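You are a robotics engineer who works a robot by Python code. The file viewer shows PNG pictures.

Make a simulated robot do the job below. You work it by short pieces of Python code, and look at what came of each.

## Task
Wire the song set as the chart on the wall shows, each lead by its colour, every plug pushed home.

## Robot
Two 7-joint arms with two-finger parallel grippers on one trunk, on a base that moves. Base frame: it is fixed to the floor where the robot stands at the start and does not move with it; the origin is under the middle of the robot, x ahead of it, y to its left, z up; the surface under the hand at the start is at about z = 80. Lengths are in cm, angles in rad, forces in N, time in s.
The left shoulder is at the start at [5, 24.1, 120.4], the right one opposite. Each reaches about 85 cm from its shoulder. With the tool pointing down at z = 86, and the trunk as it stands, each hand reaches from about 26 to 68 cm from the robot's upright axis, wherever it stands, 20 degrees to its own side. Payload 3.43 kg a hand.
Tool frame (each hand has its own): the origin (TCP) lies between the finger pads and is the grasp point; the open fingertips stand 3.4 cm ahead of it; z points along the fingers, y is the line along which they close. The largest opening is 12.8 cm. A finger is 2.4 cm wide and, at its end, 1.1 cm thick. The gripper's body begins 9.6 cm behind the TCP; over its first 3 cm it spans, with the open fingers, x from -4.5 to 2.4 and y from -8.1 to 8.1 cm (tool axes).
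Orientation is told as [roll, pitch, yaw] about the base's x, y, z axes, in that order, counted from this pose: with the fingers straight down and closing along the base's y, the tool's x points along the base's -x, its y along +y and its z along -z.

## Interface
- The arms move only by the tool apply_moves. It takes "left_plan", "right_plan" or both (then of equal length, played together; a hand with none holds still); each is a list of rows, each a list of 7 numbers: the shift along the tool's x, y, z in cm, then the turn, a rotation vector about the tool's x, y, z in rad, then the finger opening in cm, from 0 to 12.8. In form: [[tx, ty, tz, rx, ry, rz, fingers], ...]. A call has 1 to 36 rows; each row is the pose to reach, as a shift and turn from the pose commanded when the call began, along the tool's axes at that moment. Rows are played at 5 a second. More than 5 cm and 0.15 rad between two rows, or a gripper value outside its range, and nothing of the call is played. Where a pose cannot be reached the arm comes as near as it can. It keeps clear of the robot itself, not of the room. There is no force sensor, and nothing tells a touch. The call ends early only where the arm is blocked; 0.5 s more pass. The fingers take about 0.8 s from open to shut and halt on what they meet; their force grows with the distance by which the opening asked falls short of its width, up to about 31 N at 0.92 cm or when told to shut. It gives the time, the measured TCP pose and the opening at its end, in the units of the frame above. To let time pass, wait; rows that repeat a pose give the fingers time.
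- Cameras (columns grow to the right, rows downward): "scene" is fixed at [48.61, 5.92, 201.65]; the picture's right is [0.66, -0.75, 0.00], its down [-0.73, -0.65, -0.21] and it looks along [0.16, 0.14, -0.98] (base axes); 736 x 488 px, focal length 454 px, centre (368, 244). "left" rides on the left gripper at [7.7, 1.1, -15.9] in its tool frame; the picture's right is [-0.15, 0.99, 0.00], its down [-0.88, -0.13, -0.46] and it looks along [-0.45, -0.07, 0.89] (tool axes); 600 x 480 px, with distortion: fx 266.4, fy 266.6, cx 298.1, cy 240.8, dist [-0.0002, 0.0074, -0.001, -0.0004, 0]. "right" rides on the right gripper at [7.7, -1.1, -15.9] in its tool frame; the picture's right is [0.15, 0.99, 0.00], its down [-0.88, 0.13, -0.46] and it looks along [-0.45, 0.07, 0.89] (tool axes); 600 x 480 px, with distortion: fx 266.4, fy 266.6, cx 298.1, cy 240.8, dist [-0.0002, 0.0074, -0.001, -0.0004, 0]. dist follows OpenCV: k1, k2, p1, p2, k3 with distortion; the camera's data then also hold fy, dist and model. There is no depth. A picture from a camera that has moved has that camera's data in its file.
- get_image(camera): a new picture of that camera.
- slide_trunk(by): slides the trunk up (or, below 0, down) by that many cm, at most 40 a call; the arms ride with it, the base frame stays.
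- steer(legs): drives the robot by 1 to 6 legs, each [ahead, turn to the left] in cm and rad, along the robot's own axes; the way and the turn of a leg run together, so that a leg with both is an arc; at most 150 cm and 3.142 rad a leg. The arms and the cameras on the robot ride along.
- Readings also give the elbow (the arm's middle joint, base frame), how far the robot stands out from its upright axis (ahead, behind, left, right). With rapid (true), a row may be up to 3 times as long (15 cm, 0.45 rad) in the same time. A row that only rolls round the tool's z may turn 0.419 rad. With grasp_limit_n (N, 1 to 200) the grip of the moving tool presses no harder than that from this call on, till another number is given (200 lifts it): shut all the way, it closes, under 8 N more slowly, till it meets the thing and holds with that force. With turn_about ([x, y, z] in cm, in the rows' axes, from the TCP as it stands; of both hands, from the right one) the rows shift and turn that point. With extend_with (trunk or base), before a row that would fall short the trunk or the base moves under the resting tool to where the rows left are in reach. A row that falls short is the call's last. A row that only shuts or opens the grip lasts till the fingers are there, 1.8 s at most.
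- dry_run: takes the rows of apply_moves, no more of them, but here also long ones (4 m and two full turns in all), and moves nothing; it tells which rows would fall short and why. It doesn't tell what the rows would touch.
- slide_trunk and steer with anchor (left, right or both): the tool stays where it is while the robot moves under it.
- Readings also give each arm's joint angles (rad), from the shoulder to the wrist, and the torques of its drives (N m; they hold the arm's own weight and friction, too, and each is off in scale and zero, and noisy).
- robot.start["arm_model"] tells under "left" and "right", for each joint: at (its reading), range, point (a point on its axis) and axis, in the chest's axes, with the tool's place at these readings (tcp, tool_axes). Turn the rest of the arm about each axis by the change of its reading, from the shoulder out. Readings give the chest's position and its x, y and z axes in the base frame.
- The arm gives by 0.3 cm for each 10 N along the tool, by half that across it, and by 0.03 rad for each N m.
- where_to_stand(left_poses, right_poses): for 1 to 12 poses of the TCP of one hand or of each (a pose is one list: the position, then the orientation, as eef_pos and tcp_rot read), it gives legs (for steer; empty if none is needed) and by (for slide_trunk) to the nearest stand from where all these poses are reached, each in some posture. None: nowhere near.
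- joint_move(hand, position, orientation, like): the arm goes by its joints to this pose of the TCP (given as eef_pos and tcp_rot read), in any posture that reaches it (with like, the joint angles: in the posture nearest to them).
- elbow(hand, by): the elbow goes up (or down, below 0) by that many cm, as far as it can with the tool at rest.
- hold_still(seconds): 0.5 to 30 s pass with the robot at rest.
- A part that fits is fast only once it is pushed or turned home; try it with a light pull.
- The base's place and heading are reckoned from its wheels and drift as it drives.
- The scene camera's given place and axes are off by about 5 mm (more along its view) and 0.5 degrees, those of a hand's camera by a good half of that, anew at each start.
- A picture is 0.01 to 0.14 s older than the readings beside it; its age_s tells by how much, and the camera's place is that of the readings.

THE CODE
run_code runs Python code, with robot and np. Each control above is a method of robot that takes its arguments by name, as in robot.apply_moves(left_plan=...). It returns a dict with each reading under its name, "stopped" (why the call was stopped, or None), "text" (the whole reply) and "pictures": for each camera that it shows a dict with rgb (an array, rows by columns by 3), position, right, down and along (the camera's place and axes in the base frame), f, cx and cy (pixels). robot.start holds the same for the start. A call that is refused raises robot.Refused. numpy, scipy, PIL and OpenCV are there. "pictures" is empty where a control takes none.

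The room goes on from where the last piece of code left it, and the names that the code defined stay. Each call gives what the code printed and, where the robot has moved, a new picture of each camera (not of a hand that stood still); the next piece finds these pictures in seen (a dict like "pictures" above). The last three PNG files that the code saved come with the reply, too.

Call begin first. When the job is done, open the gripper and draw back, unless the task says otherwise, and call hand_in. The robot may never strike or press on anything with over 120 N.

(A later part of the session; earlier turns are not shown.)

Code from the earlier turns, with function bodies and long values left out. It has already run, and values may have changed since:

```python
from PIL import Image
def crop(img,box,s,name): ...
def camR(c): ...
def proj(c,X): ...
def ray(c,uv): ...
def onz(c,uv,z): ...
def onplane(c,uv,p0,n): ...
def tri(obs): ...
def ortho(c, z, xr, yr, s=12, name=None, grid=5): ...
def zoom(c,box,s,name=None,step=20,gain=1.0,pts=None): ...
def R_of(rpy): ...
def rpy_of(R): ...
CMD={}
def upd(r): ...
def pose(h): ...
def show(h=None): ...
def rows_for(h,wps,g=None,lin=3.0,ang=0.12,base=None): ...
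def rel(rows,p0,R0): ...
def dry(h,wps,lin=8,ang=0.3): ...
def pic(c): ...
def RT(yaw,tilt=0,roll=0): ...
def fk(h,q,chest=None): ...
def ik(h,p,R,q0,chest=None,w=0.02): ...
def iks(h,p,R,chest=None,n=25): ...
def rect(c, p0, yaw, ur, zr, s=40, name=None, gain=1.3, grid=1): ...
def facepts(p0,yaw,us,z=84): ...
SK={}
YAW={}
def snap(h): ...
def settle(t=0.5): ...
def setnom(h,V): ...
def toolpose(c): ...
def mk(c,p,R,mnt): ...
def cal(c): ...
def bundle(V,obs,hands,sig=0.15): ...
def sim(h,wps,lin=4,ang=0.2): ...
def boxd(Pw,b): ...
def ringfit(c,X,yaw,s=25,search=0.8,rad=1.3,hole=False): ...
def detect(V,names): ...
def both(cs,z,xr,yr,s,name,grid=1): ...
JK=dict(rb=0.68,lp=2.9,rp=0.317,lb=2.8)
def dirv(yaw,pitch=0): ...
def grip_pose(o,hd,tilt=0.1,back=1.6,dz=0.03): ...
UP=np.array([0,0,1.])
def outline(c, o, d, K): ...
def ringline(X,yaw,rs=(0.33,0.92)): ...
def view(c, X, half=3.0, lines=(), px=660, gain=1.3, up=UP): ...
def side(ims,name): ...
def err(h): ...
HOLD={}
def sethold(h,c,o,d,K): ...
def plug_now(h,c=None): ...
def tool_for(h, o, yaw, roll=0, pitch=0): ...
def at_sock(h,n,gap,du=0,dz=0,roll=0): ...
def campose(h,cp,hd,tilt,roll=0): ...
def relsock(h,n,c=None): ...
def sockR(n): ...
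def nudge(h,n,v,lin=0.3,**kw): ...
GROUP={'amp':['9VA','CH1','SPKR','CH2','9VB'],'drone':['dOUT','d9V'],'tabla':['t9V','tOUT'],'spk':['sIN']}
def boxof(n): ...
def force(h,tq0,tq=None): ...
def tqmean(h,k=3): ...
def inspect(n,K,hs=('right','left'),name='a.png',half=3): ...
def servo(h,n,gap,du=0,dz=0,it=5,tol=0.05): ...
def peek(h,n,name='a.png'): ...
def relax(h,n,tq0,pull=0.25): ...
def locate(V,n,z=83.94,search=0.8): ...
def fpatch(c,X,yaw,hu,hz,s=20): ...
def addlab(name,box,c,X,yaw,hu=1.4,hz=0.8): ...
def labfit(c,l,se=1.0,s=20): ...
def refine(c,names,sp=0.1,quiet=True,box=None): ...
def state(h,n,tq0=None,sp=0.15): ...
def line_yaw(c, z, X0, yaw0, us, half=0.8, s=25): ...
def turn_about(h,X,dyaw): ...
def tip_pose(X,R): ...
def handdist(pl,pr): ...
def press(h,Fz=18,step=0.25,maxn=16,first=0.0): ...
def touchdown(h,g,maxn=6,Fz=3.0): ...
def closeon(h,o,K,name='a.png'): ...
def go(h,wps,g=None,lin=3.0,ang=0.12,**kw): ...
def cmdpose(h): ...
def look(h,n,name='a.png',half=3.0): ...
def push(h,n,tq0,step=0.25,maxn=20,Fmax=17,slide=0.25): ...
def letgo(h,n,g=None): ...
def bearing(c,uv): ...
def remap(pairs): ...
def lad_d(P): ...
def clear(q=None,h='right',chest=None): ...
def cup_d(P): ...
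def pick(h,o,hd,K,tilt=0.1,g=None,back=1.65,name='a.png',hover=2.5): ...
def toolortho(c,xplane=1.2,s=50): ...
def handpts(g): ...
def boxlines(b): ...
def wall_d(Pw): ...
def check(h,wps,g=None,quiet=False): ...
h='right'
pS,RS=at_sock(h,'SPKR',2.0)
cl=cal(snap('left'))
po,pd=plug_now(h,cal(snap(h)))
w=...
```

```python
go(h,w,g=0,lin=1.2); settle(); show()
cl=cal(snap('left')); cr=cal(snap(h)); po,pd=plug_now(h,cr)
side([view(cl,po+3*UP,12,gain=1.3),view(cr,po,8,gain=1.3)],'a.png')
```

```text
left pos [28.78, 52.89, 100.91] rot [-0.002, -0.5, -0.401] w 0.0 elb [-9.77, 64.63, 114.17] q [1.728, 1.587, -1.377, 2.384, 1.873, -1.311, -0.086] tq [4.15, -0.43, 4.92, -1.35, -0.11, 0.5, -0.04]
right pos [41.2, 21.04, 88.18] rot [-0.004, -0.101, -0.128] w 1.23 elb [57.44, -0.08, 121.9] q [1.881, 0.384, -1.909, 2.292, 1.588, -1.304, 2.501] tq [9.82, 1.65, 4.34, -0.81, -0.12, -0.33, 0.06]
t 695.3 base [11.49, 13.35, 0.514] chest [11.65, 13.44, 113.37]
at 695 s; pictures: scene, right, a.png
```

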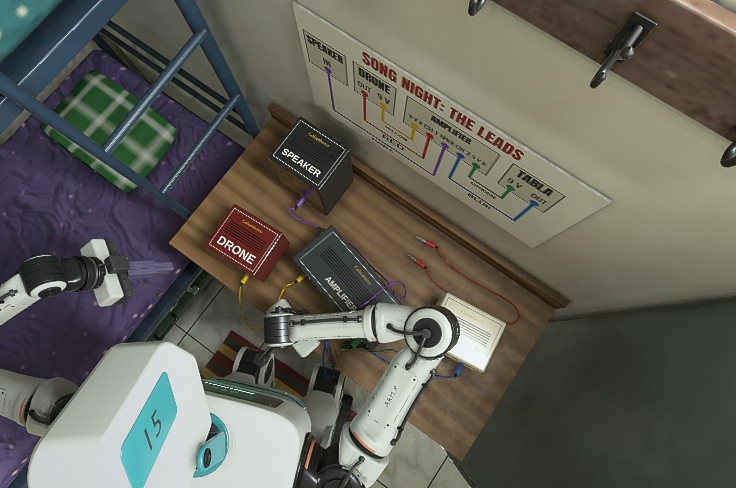

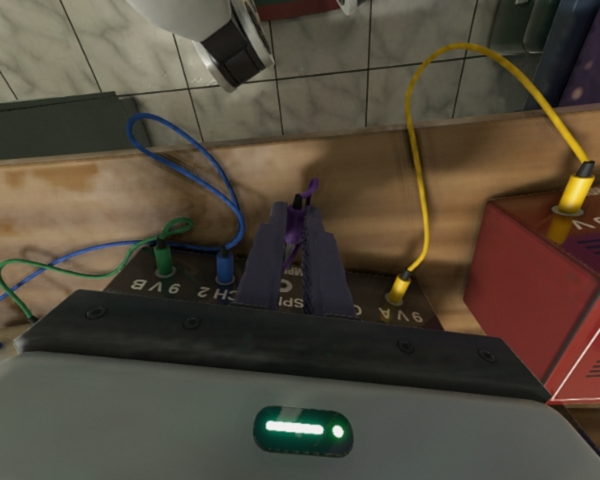

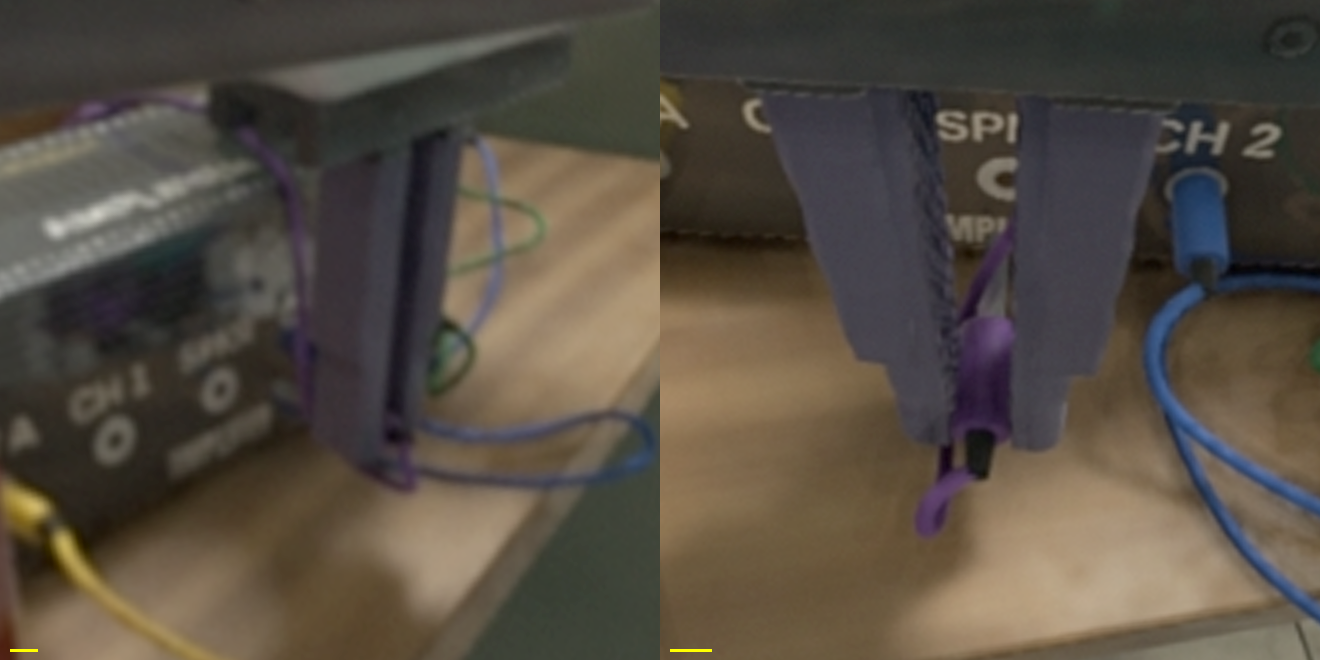

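```python
w=[([41.5,19,98],RT(-0.124,-0.05)),([41.5,22,99],RT(0.5,0.05)),([42,26,97],RT(0.7,0.1)),([42,26,88],RT(0.7,0.1))]
check(h,w,1.2); sim(h,w); dry(h,w)
go(h,w[:3],g=0,lin=1.2); settle(); cl0=cal(snap('left')); cr0=cal(snap(h)); po0,_=plug_now(h,cr0)
side([view(cl0,po0,12,gain=1.3),view(cr0,po0,10,gain=1.3)],'a.png')
```

```text
near: {}
sim: cupboard clearance 19.8 err 0.0 end q [ 1.775  0.36  -1.823  2.165  1.529 -1.319  1.611] elbow [ 57.727   1.219 118.911]
every row is in reach
at 700 s; pictures: scene, right, a.png
```

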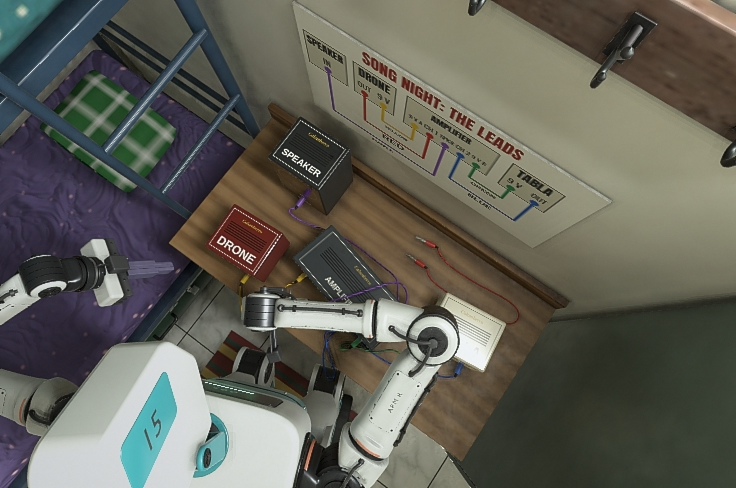

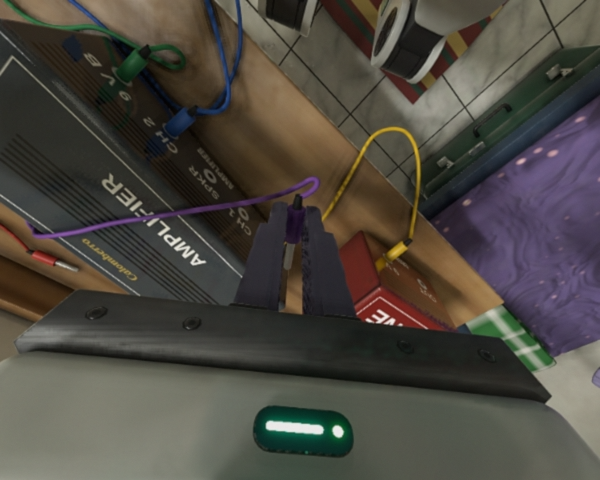

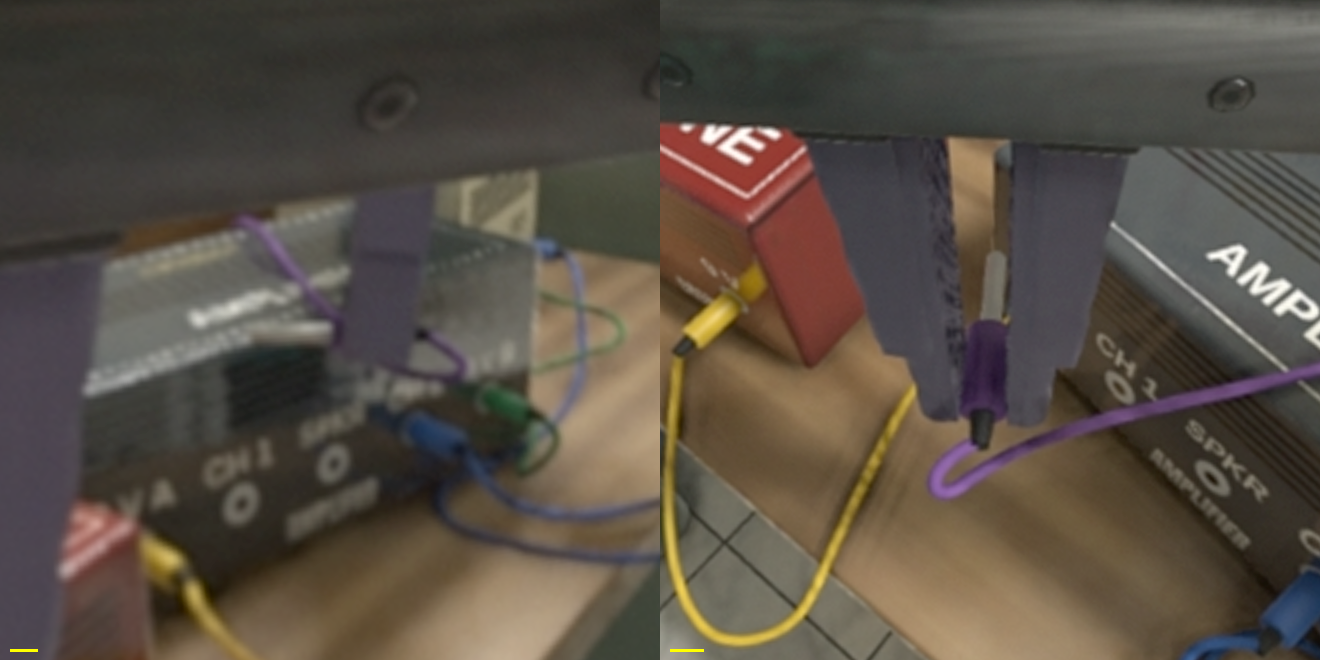

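```python
w=[([42,26,90],RT(0.7,0.1)),([44,18,90],RT(0.5,0.0)),([44,12.5,90],RT(0.3,-0.05)),([42.5,19,89],RT(0.1,0.05)),(pS+1.0*UP,RS)]
check(h,w,1.2); sim(h,w); dry(h,w)
go(h,w[:3],g=0,lin=1.2); settle(); cr0=cal(snap(h)); po0,_=plug_now(h,cr0)
go(h,w[3:],g=0,lin=1.2); settle(); cl=cal(snap('left')); cr=cal(snap(h)); po,_=plug_now(h,cr)
side([view(cl,po+3*UP,12,gain=1.3),view(cr,po,8,gain=1.3),view(cr0,po0,10,gain=1.3)],'a.png')
```

```text
near: {'amp': (2.1, [44.0, 12.5, 90.0])}
sim: cupboard clearance 13.1 err 0.0 end q [ 1.801  0.443 -1.863  2.285  1.54  -1.368  2.458] elbow [ 58.081  -1.388 119.422]
every row is in reach
at 707 s; pictures: scene, right, a.png
```

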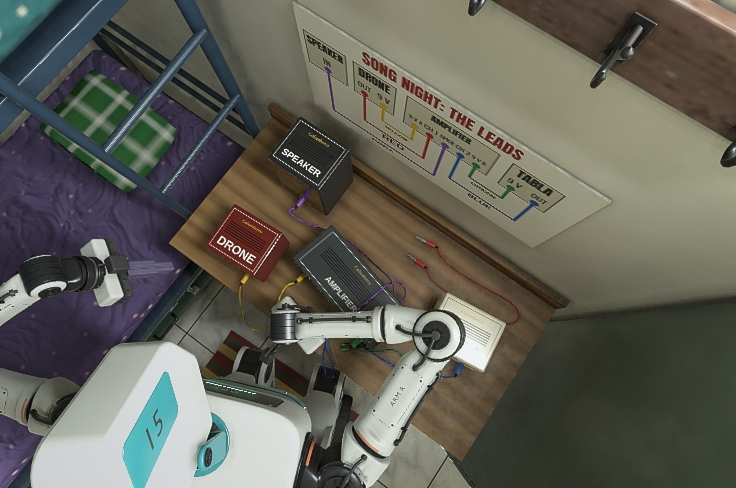

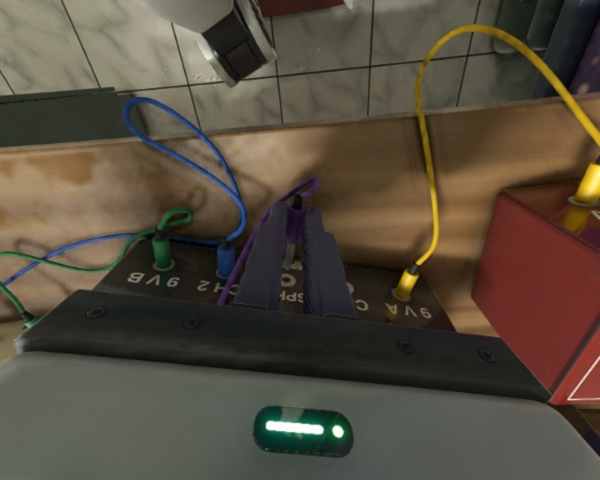

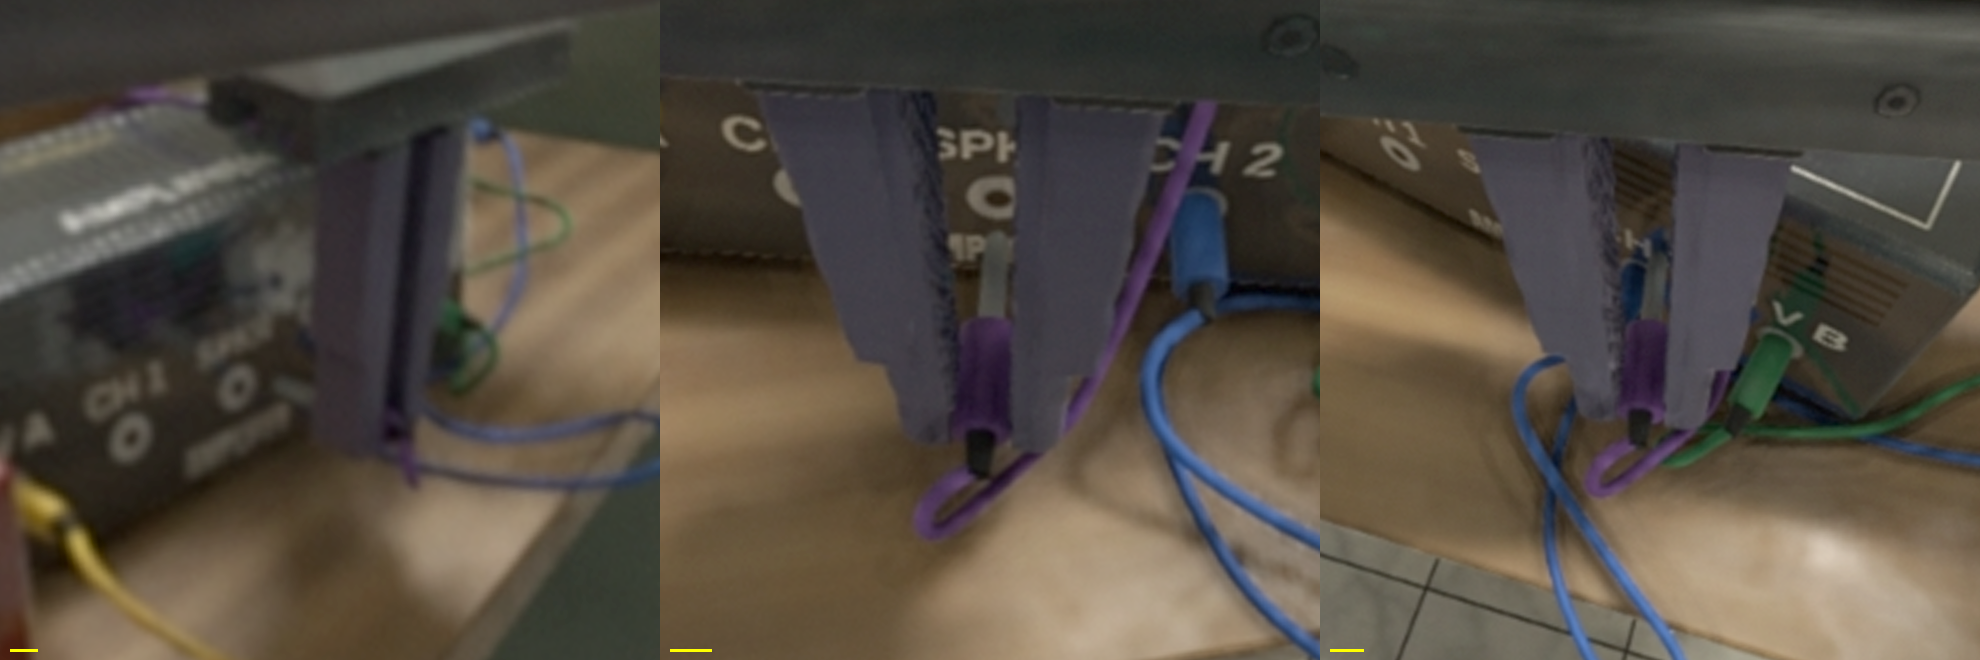

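```python
for n in ('CH1','SPKR'): locate([snap('left')],n)
# sidestep so the right camera sees CH1 and SPKR whole
go(h,[at_sock(h,'SPKR',2.0,du=-2.6,dz=1.2)],g=0,lin=0.8); settle(); V1=snap(h)
for n in ('CH1','SPKR'): locate([V1],n); print(ringfit(cal(V1),SK[n],YAW[n]))
go(h,[at_sock(h,'SPKR',1.5)],g=0,lin=0.8); settle(); state(h,'SPKR')
c=cal(snap(h)); po,pd=plug_now(h,c); c1=cal(V1)
RL=sum([ringline(SK[n],YAW[n]) for n in GROUP['amp']],[])
side([view(c1,SK['SPKR'],8,RL,gain=1.6),view(c,(po+SK['SPKR'])/2,4,RL+outline(c,po,pd,JK),gain=1.6)],'a.png')
```

```text
CH1 old [49.824 25.473 83.94 ] on z: [49.654 25.505 83.94 ] sd [0. 0. 0.] 1 tri None
SPKR old [49.14  20.015 83.94 ] on z: [48.974 20.057 83.94 ] sd [0. 0. 0.] 1 tri None
CH1 old [49.824 25.473 83.94 ] on z: [49.922 25.405 83.94 ] sd [0. 0. 0.] 1 tri None
{'uv': array([369.161, 289.313]), 'X': array([49.81 , 25.361, 84.061]), 'q': np.float64(0.052053714293336786), 'm': np.float32(0.9600632), 'ro': np.float64(0.8917579064585283), 'ri': np.float64(0.37401794701835156)}
SPKR not seen
{'uv': array([317.284, 281.26 ]), 'X': array([49.192, 20.426, 83.86 ]), 'q': np.float64(0.3269542873941615), 'm': np.float32(0.3860977), 'ro': np.float64(0.8136716436840226), 'ri': np.float64(0.20000000000000004)}
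cmd [-1.5  0.   0. ] read [-1.5  -0.05 -0.1 ] vis(0) [-1.5  -0.05 -0.1 ] ang [ 0.002 -0.001] w 1.23
at 710 s; pictures: scene, right, a.png
```

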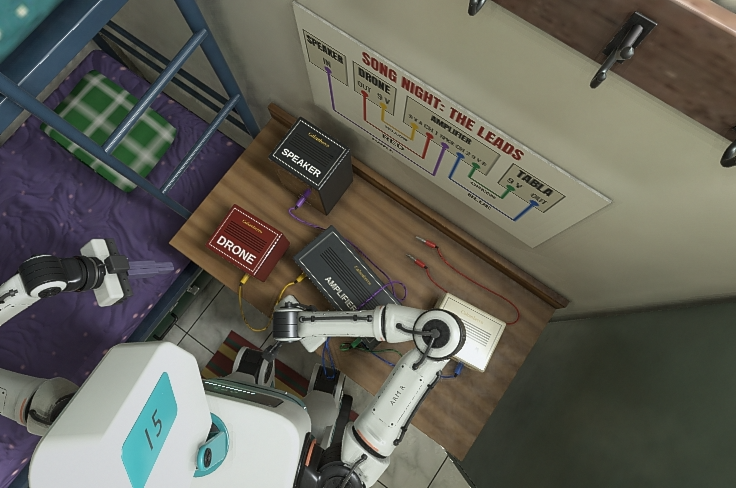

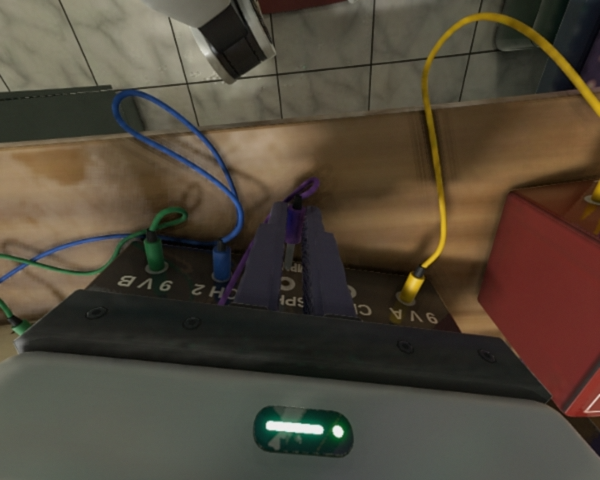

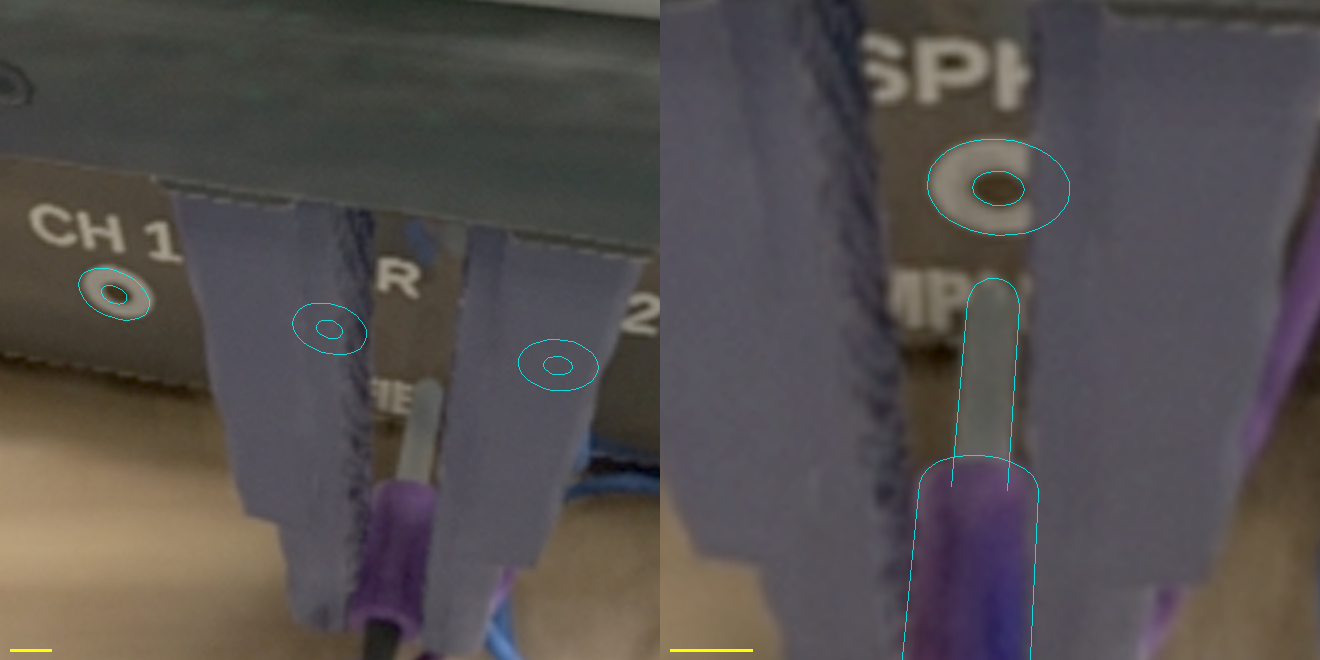

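```python
yw=YAW['SPKR']; tL=np.array([-np.sin(yw),np.cos(yw),0])
addlab('SP','amp',c,SK['SPKR']+2.0*UP+0.45*tL,yw,hu=0.7,hz=0.8)
print(servo(h,'SPKR',0.3)); look(h,'SPKR')
```

```text
cmd [-1.5  0.   0. ] read [-1.5  -0.05 -0.1 ] vis(1) [-1.5  -0.05 -0.1 ] ang [ 0.002 -0.001] w 1.23
cmd [-0.3   0.03  0.07] read [-0.25  0.03  0.  ] vis(1) [-0.4   0.02 -0.02] ang [0.002 0.   ] w 1.23
True
at 712 s; pictures: scene, right, a.png
```

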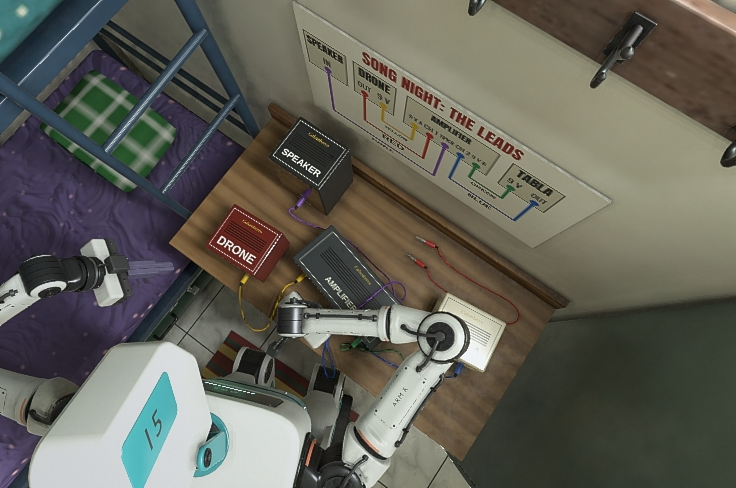

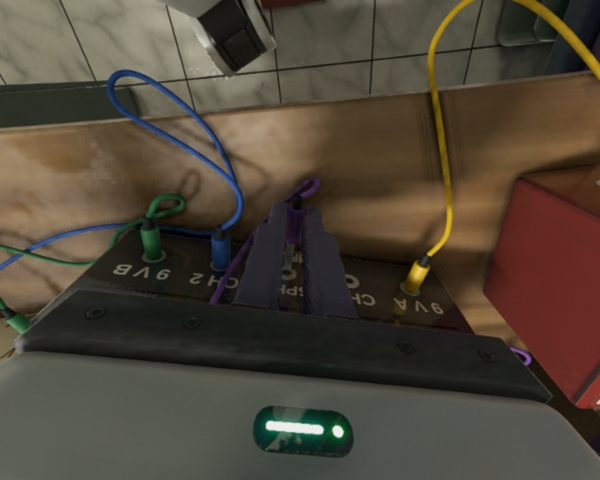

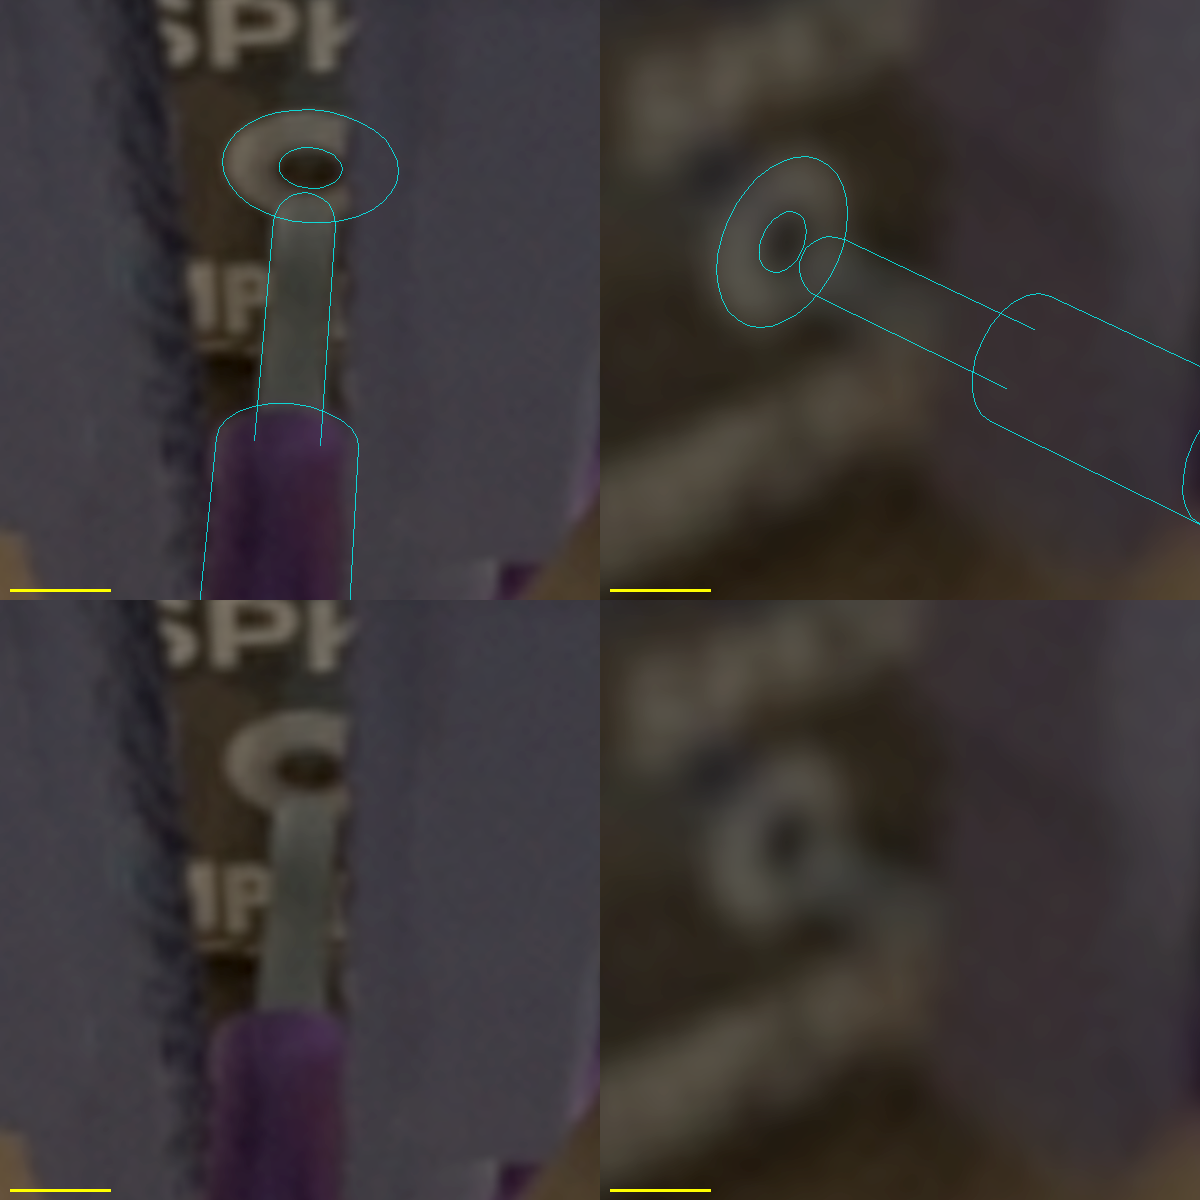

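```python
tq0=tqmean(h)
print(push(h,'SPKR',tq0,step=0.3,maxn=15,Fmax=15.5,slide=0.35)); look(h,'SPKR')
```

```text
cmd [-0.    0.03  0.07] read [ 0.02 -0.01  0.03] vis(1) [-0.09  0.04  0.01] ang [ 0.001 -0.001] w 1.23 F [0.2 0.  0.3]
cmd [0.3  0.03 0.07] read [ 0.33 -0.05  0.08] vis(1) [ 0.21 -0.05  0.06] ang [ 0.002 -0.001] w 1.23 F [-0.   0.1 -0.4]
cmd [0.6  0.03 0.07] read [ 0.54 -0.07  0.08] vis(1) [ 0.48 -0.02  0.08] ang [0.002 0.   ] w 1.23 F [-0.  -0.6  0.1]
cmd [0.9  0.03 0.07] read [ 0.85 -0.02  0.15] vis(1) [ 0.74 -0.01  0.14] ang [0.001 0.001] w 1.23 F [-0.3  0.1  0.8]
cmd [1.2  0.03 0.07] read [ 1.12 -0.07  0.08] vis(1) [ 1.02 -0.    0.07] ang [0.002 0.002] w 1.23 F [ 1.4  0.4 -2.3]
cmd [1.5  0.03 0.07] read [1.29 0.02 0.1 ] vis(1) [ 1.26 -0.    0.09] ang [ 0.001 -0.001] w 1.23 F [ 2.9  0.7 -2.4]
cmd [1.8  0.03 0.07] read [ 1.71 -0.09  0.1 ] vis(1) [ 1.58 -0.01  0.09] ang [ 0.004 -0.001] w 1.23 F [ 2.7 -0.7 -1.9]
cmd [2.1  0.03 0.07] read [1.85 0.04 0.07] vis(2) [1.84 0.   0.03] ang [ 0.005 -0.008] w 1.23 F [ 5.3 -1.1 -0.2]
cmd [2.4  0.03 0.07] read [2.04 0.03 0.09] vis(2) [1.93 0.   0.04] ang [ 0.007 -0.008] w 1.23 F [ 7.9 -0.7 -2.1]
cmd [2.7  0.03 0.07] read [2.05 0.   0.06] vis(2) [2.05 0.   0.03] ang [ 0.006 -0.012] w 1.23 F [11.6 -0.8 -1.5]
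cmd [3.   0.03 0.07] read [2.58 0.02 0.07] vis(2) [ 2.55  0.02 -0.01] ang [ 0.002 -0.008] w 1.23 F [ 8.5 -0.7 -2.1]
cmd [3.3  0.03 0.07] read [ 2.8  -0.04  0.1 ] vis(1) [ 2.73 -0.03  0.1 ] ang [ 0.002 -0.008] w 1.23 F [ 8.9 -0.6 -2. ]
cmd [3.6  0.03 0.07] read [ 3.02 -0.07  0.06] vis(1) [ 3.02 -0.02  0.07] ang [ 0.002 -0.01 ] w 1.23 F [10.  -0.3 -1.7]
cmd [3.9  0.03 0.07] read [ 3.07 -0.1   0.06] vis(1) [ 3.03 -0.01  0.06] ang [ 0.006 -0.014] w 1.23 F [16.2 -1.8 -0.9]
force limit
force
at 730 s; pictures: scene, right, a.png
```

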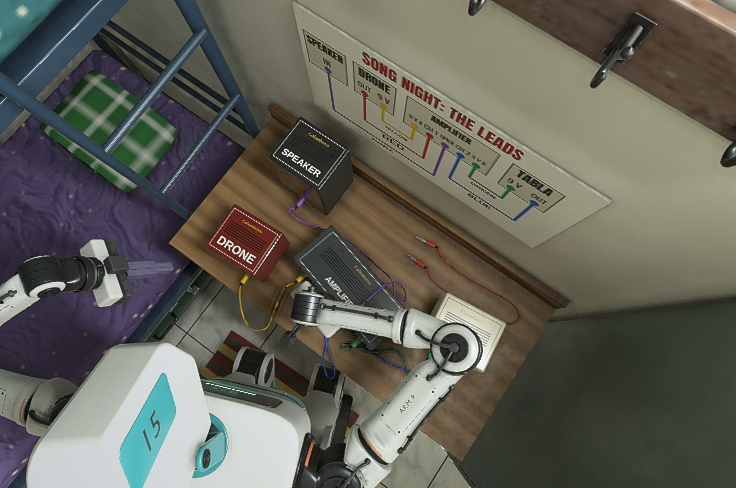

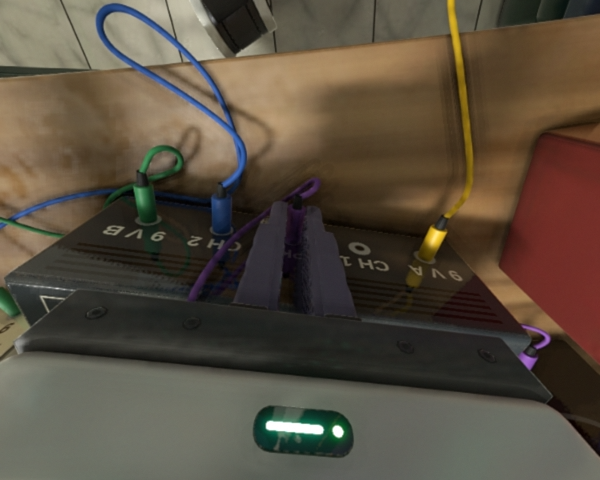

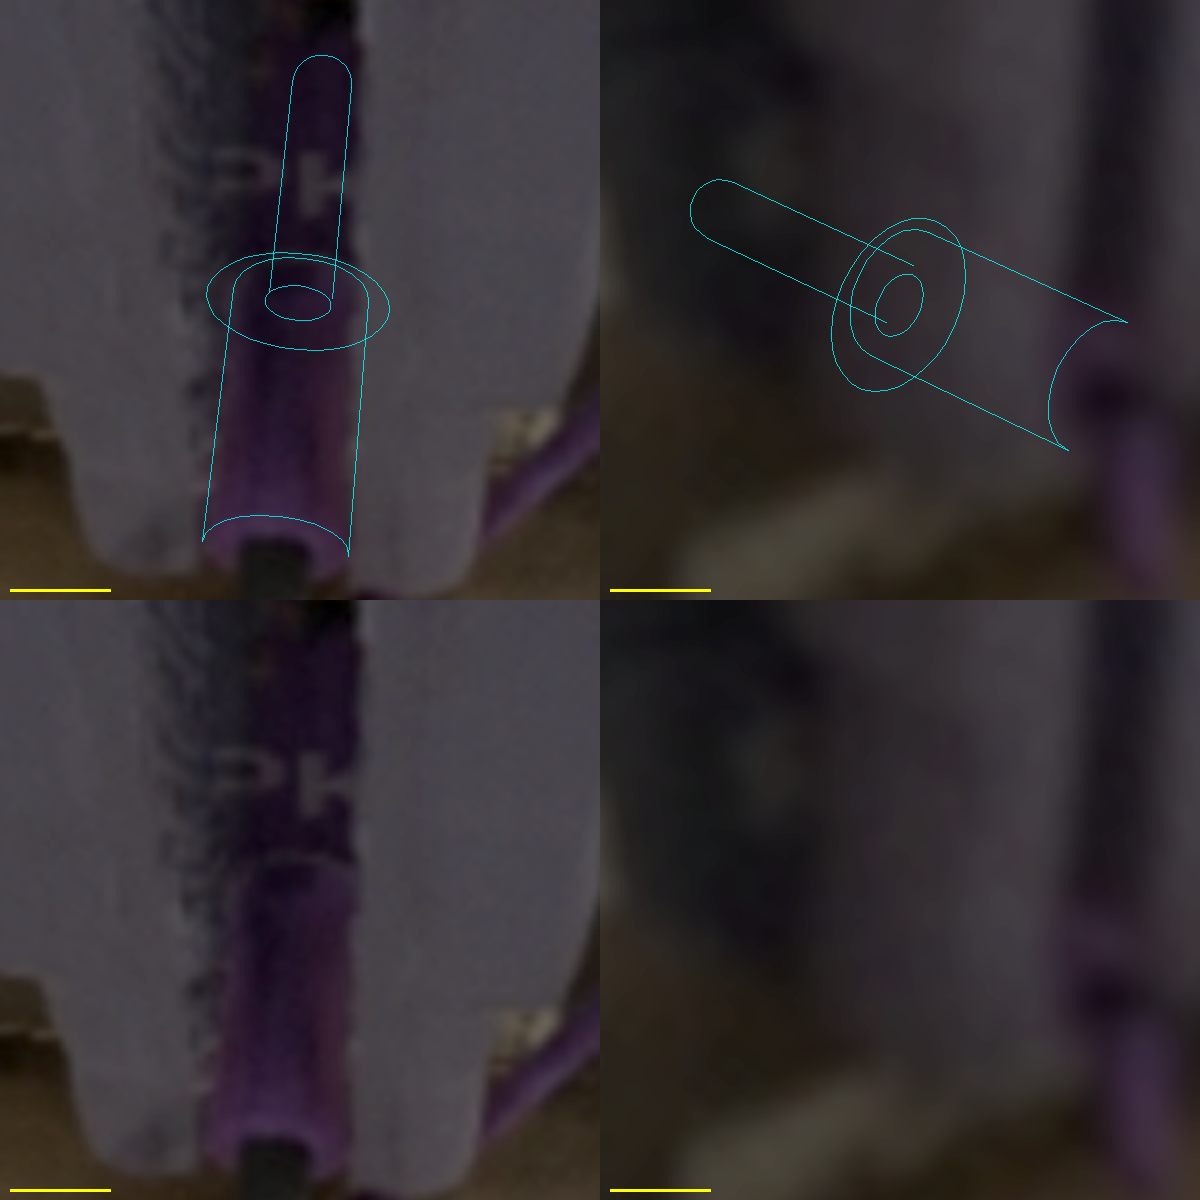

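```python
relax(h,'SPKR',tq0); letgo(h,'SPKR'); inspect('SPKR',JK)
```

```text
cmd [3.9  0.03 0.07] read [ 3.07 -0.1   0.06] vis(1) [ 3.03 -0.01  0.06] ang [ 0.006 -0.014] w 1.23 F [16.2 -1.8 -0.9]
cmd [3.07 0.03 0.07] read [ 3.07 -0.1   0.12] vis(1) [ 2.99 -0.04  0.12] ang [-0.002  0.   ] w 1.23 F [0.3 0.1 0.1]
pull cmd [2.82 0.03 0.07] read [ 3.05 -0.13  0.19] vis(1) [ 2.96 -0.06  0.18] ang [-0.001  0.006] w 1.23 F [-2.6  0.2 -1.8]
cmd [3.27 0.03 0.07] read [ 3.07 -0.03  0.16] vis(1) [ 2.97 -0.05  0.15] ang [ 0.002 -0.005] w 1.23 F [ 3.9 -1.7  0.2]
at 738 s; pictures: scene, right, a.png
```

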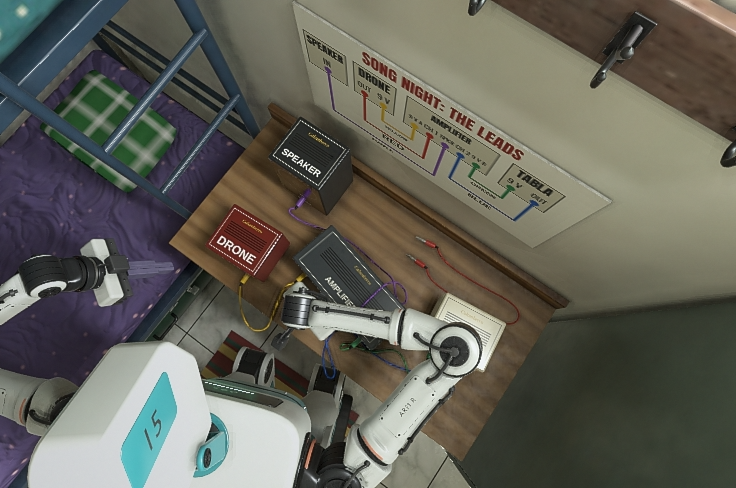

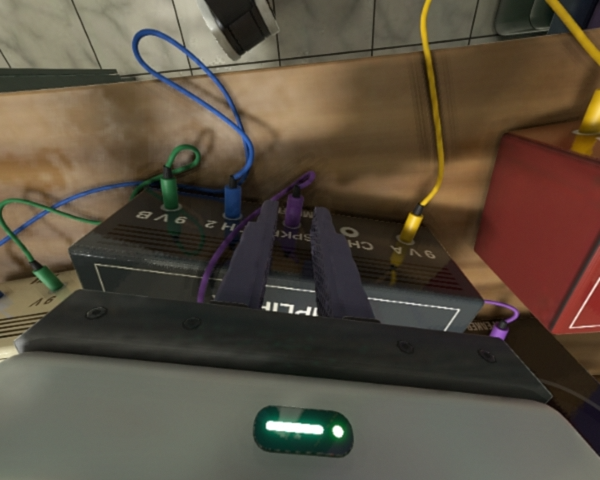

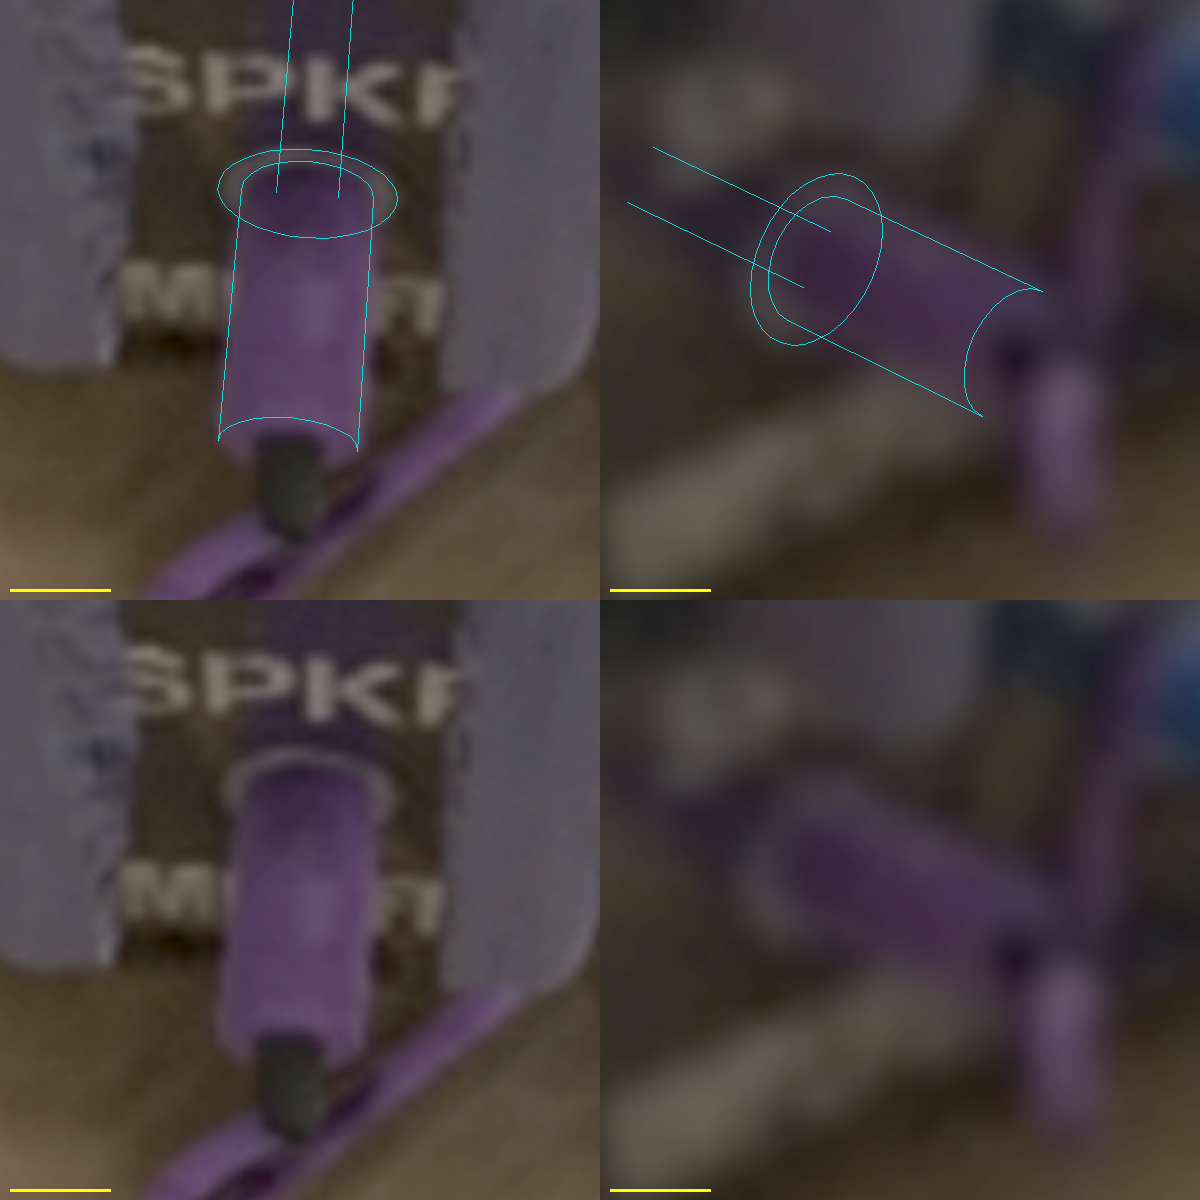

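```python
p,R=CMD[h]
pg,Rg=grip_pose([73.1,11.85,80.68],1.70,0.1,1.65,0)
w=[(p+9*UP+[0,1,0],R),([56,18,103],RT(0.6,0.1)),([69,12,100],RT(1.4,0.1)),(pg+9*UP,Rg),(pg+4*UP,Rg)]
check(h,w+[(pg+.3*UP,Rg)],2.8); sim(h,w+[(pg,Rg)]); dry(h,w+[(pg,Rg)])
```

```text
near: {'amp': (1.22, [46.4, 20.5, 92.1]), 'table': (0.3, [73.4, 9.9, 83.8])}
sim: cupboard clearance 10.2 err 0.0 end q [ 1.541  0.953 -1.727  1.464  1.638 -1.312 -0.69 ] elbow [ 56.623 -16.629 112.401]
every row is in reach
at 738 s; pictures: scene
```

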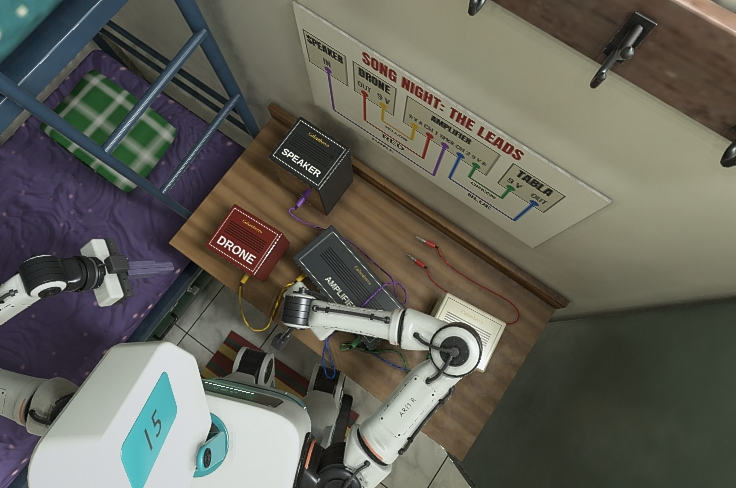

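```python
w=[(p+12*UP+[0,1,0],R),([56,20,106],RT(0.6,0.1)),([70,13,104],RT(1.4,0.1)),(pg+12*UP,Rg)]
check(h,w,2.8); dry(h,w)
go(h,w,g=2.8,lin=2); settle(); cA=cal(snap(h)); print(clear())
ortho(cA,80.68,(58,88),(-15,25),26,'a.png')
```

```text
near: {'amp': (1.22, [46.4, 20.5, 92.1])}
every row is in reach
10.5
at 744 s; pictures: scene, right, a.png
```

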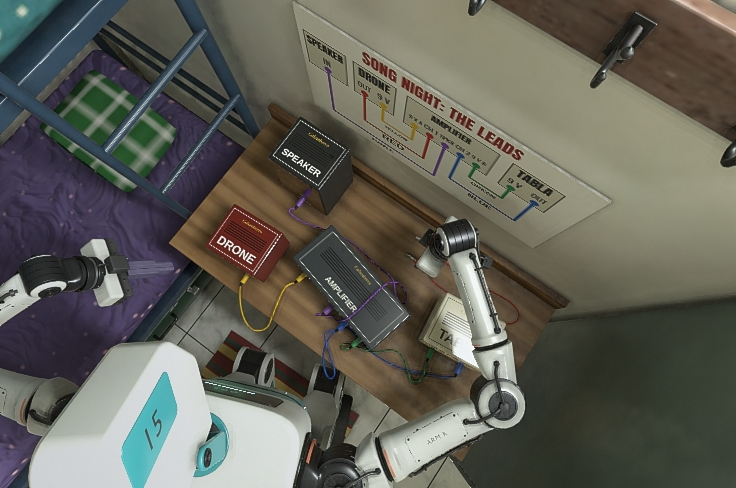

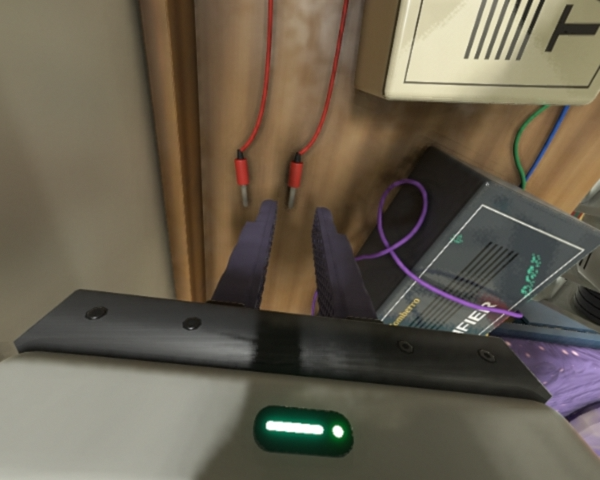

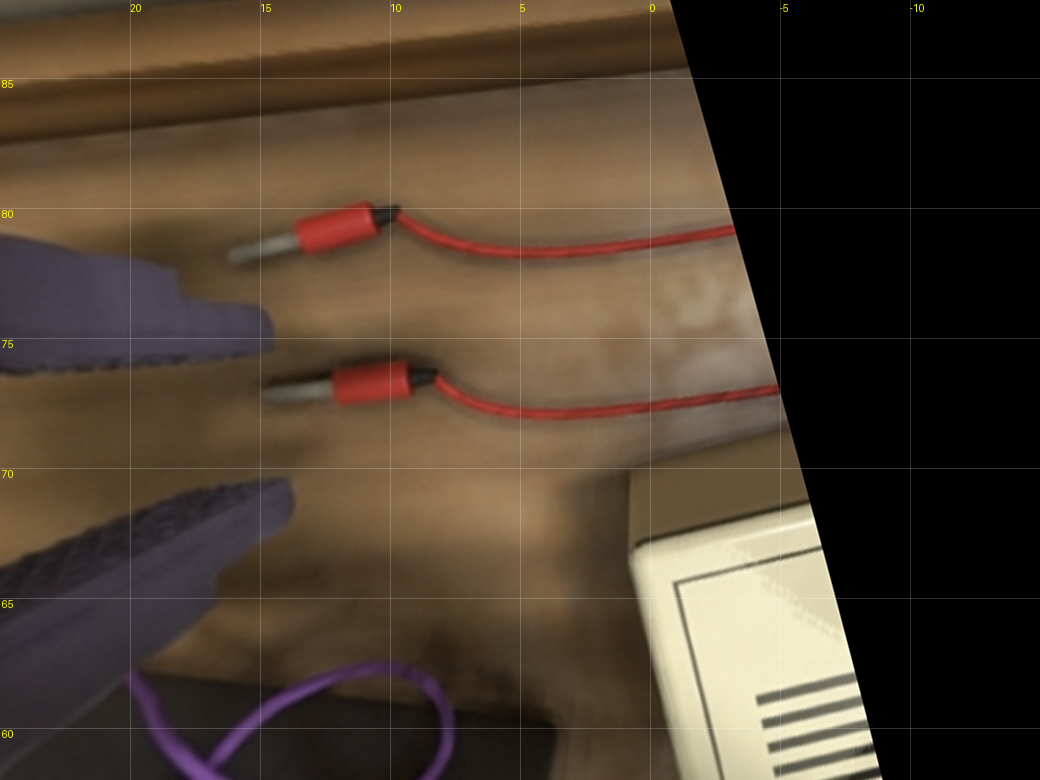

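```python
c=pick(h,[73.12,11.92],1.68,JK,tilt=0.1)
```

```text
clear 10.4
err [-0.059 -0.111 -0.05 ]
corner z 80.15 F [ 0.2  0.3 -0.6]
corner z 80.08 F [ 0.2  0.2 -0.8]
corner z 79.97 F [ 0.1  0.4 -2.8]
w 1.25 corner z 80.01587988731806
in hand [-1.65   0.06   3.014] [-0.995 -0.     0.098]
at 755 s; pictures: scene, right, a.png
```

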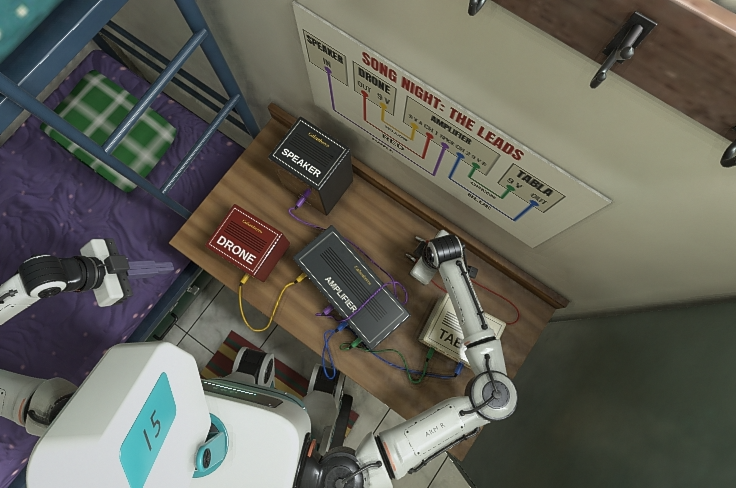

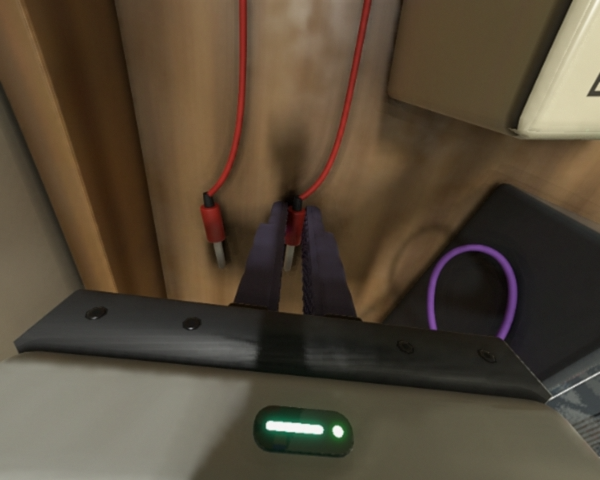

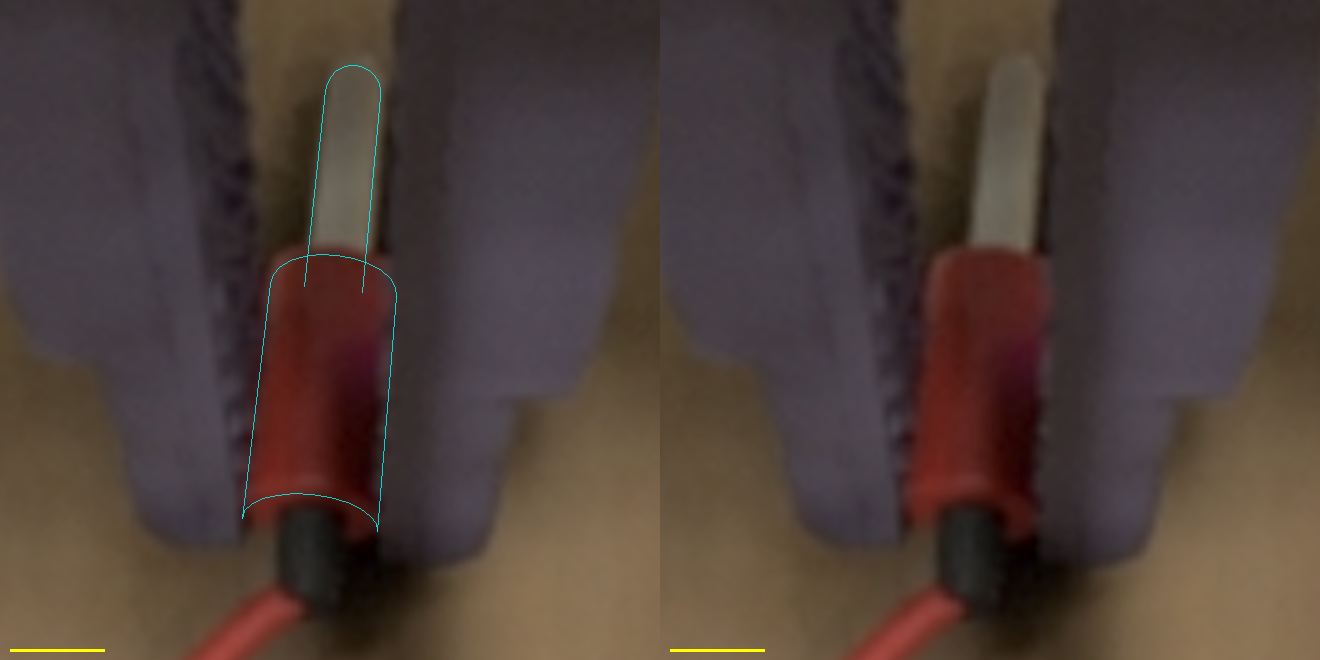

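```python
HOLD[h]['o']=HOLD[h]['o']+0.13*HOLD[h]['d']
p,R=CMD[h]
w=[(p+8*UP,R),([71,14,104],RT(1.5,0.1)),([62,23,108],RT(1.0,0.1)),([50,29,105],RT(0.8,0.1)),([42,31,100],RT(0.7,0.1))]
check(h,w,1.2); sim(h,w); dry(h,w)
go(h,w[:3],g=0,lin=1.5); settle(); c1=snap(h); S1=snap('scene')
go(h,w[3:],g=0,lin=1.5); settle(); c2=snap(h); S2=snap('scene')
side([Image.fromarray(c1['rgb']),Image.fromarray(c2['rgb'])],'a.png')
side([Image.fromarray(s['rgb'][170:400,230:560]).resize((990,690),Image.LANCZOS) for s in (S1,S2)],'b.png')
```

```text
near: {'table': (1.23, [73.4, 10.0, 84.7])}
sim: cupboard clearance 10.4 err 0.0 end q [ 1.939  0.255 -1.595  1.927  1.83  -1.503  1.475] elbow [ 55.533   3.649 124.523]
every row is in reach
at 765 s; pictures: scene, right, a.png, b.png
```

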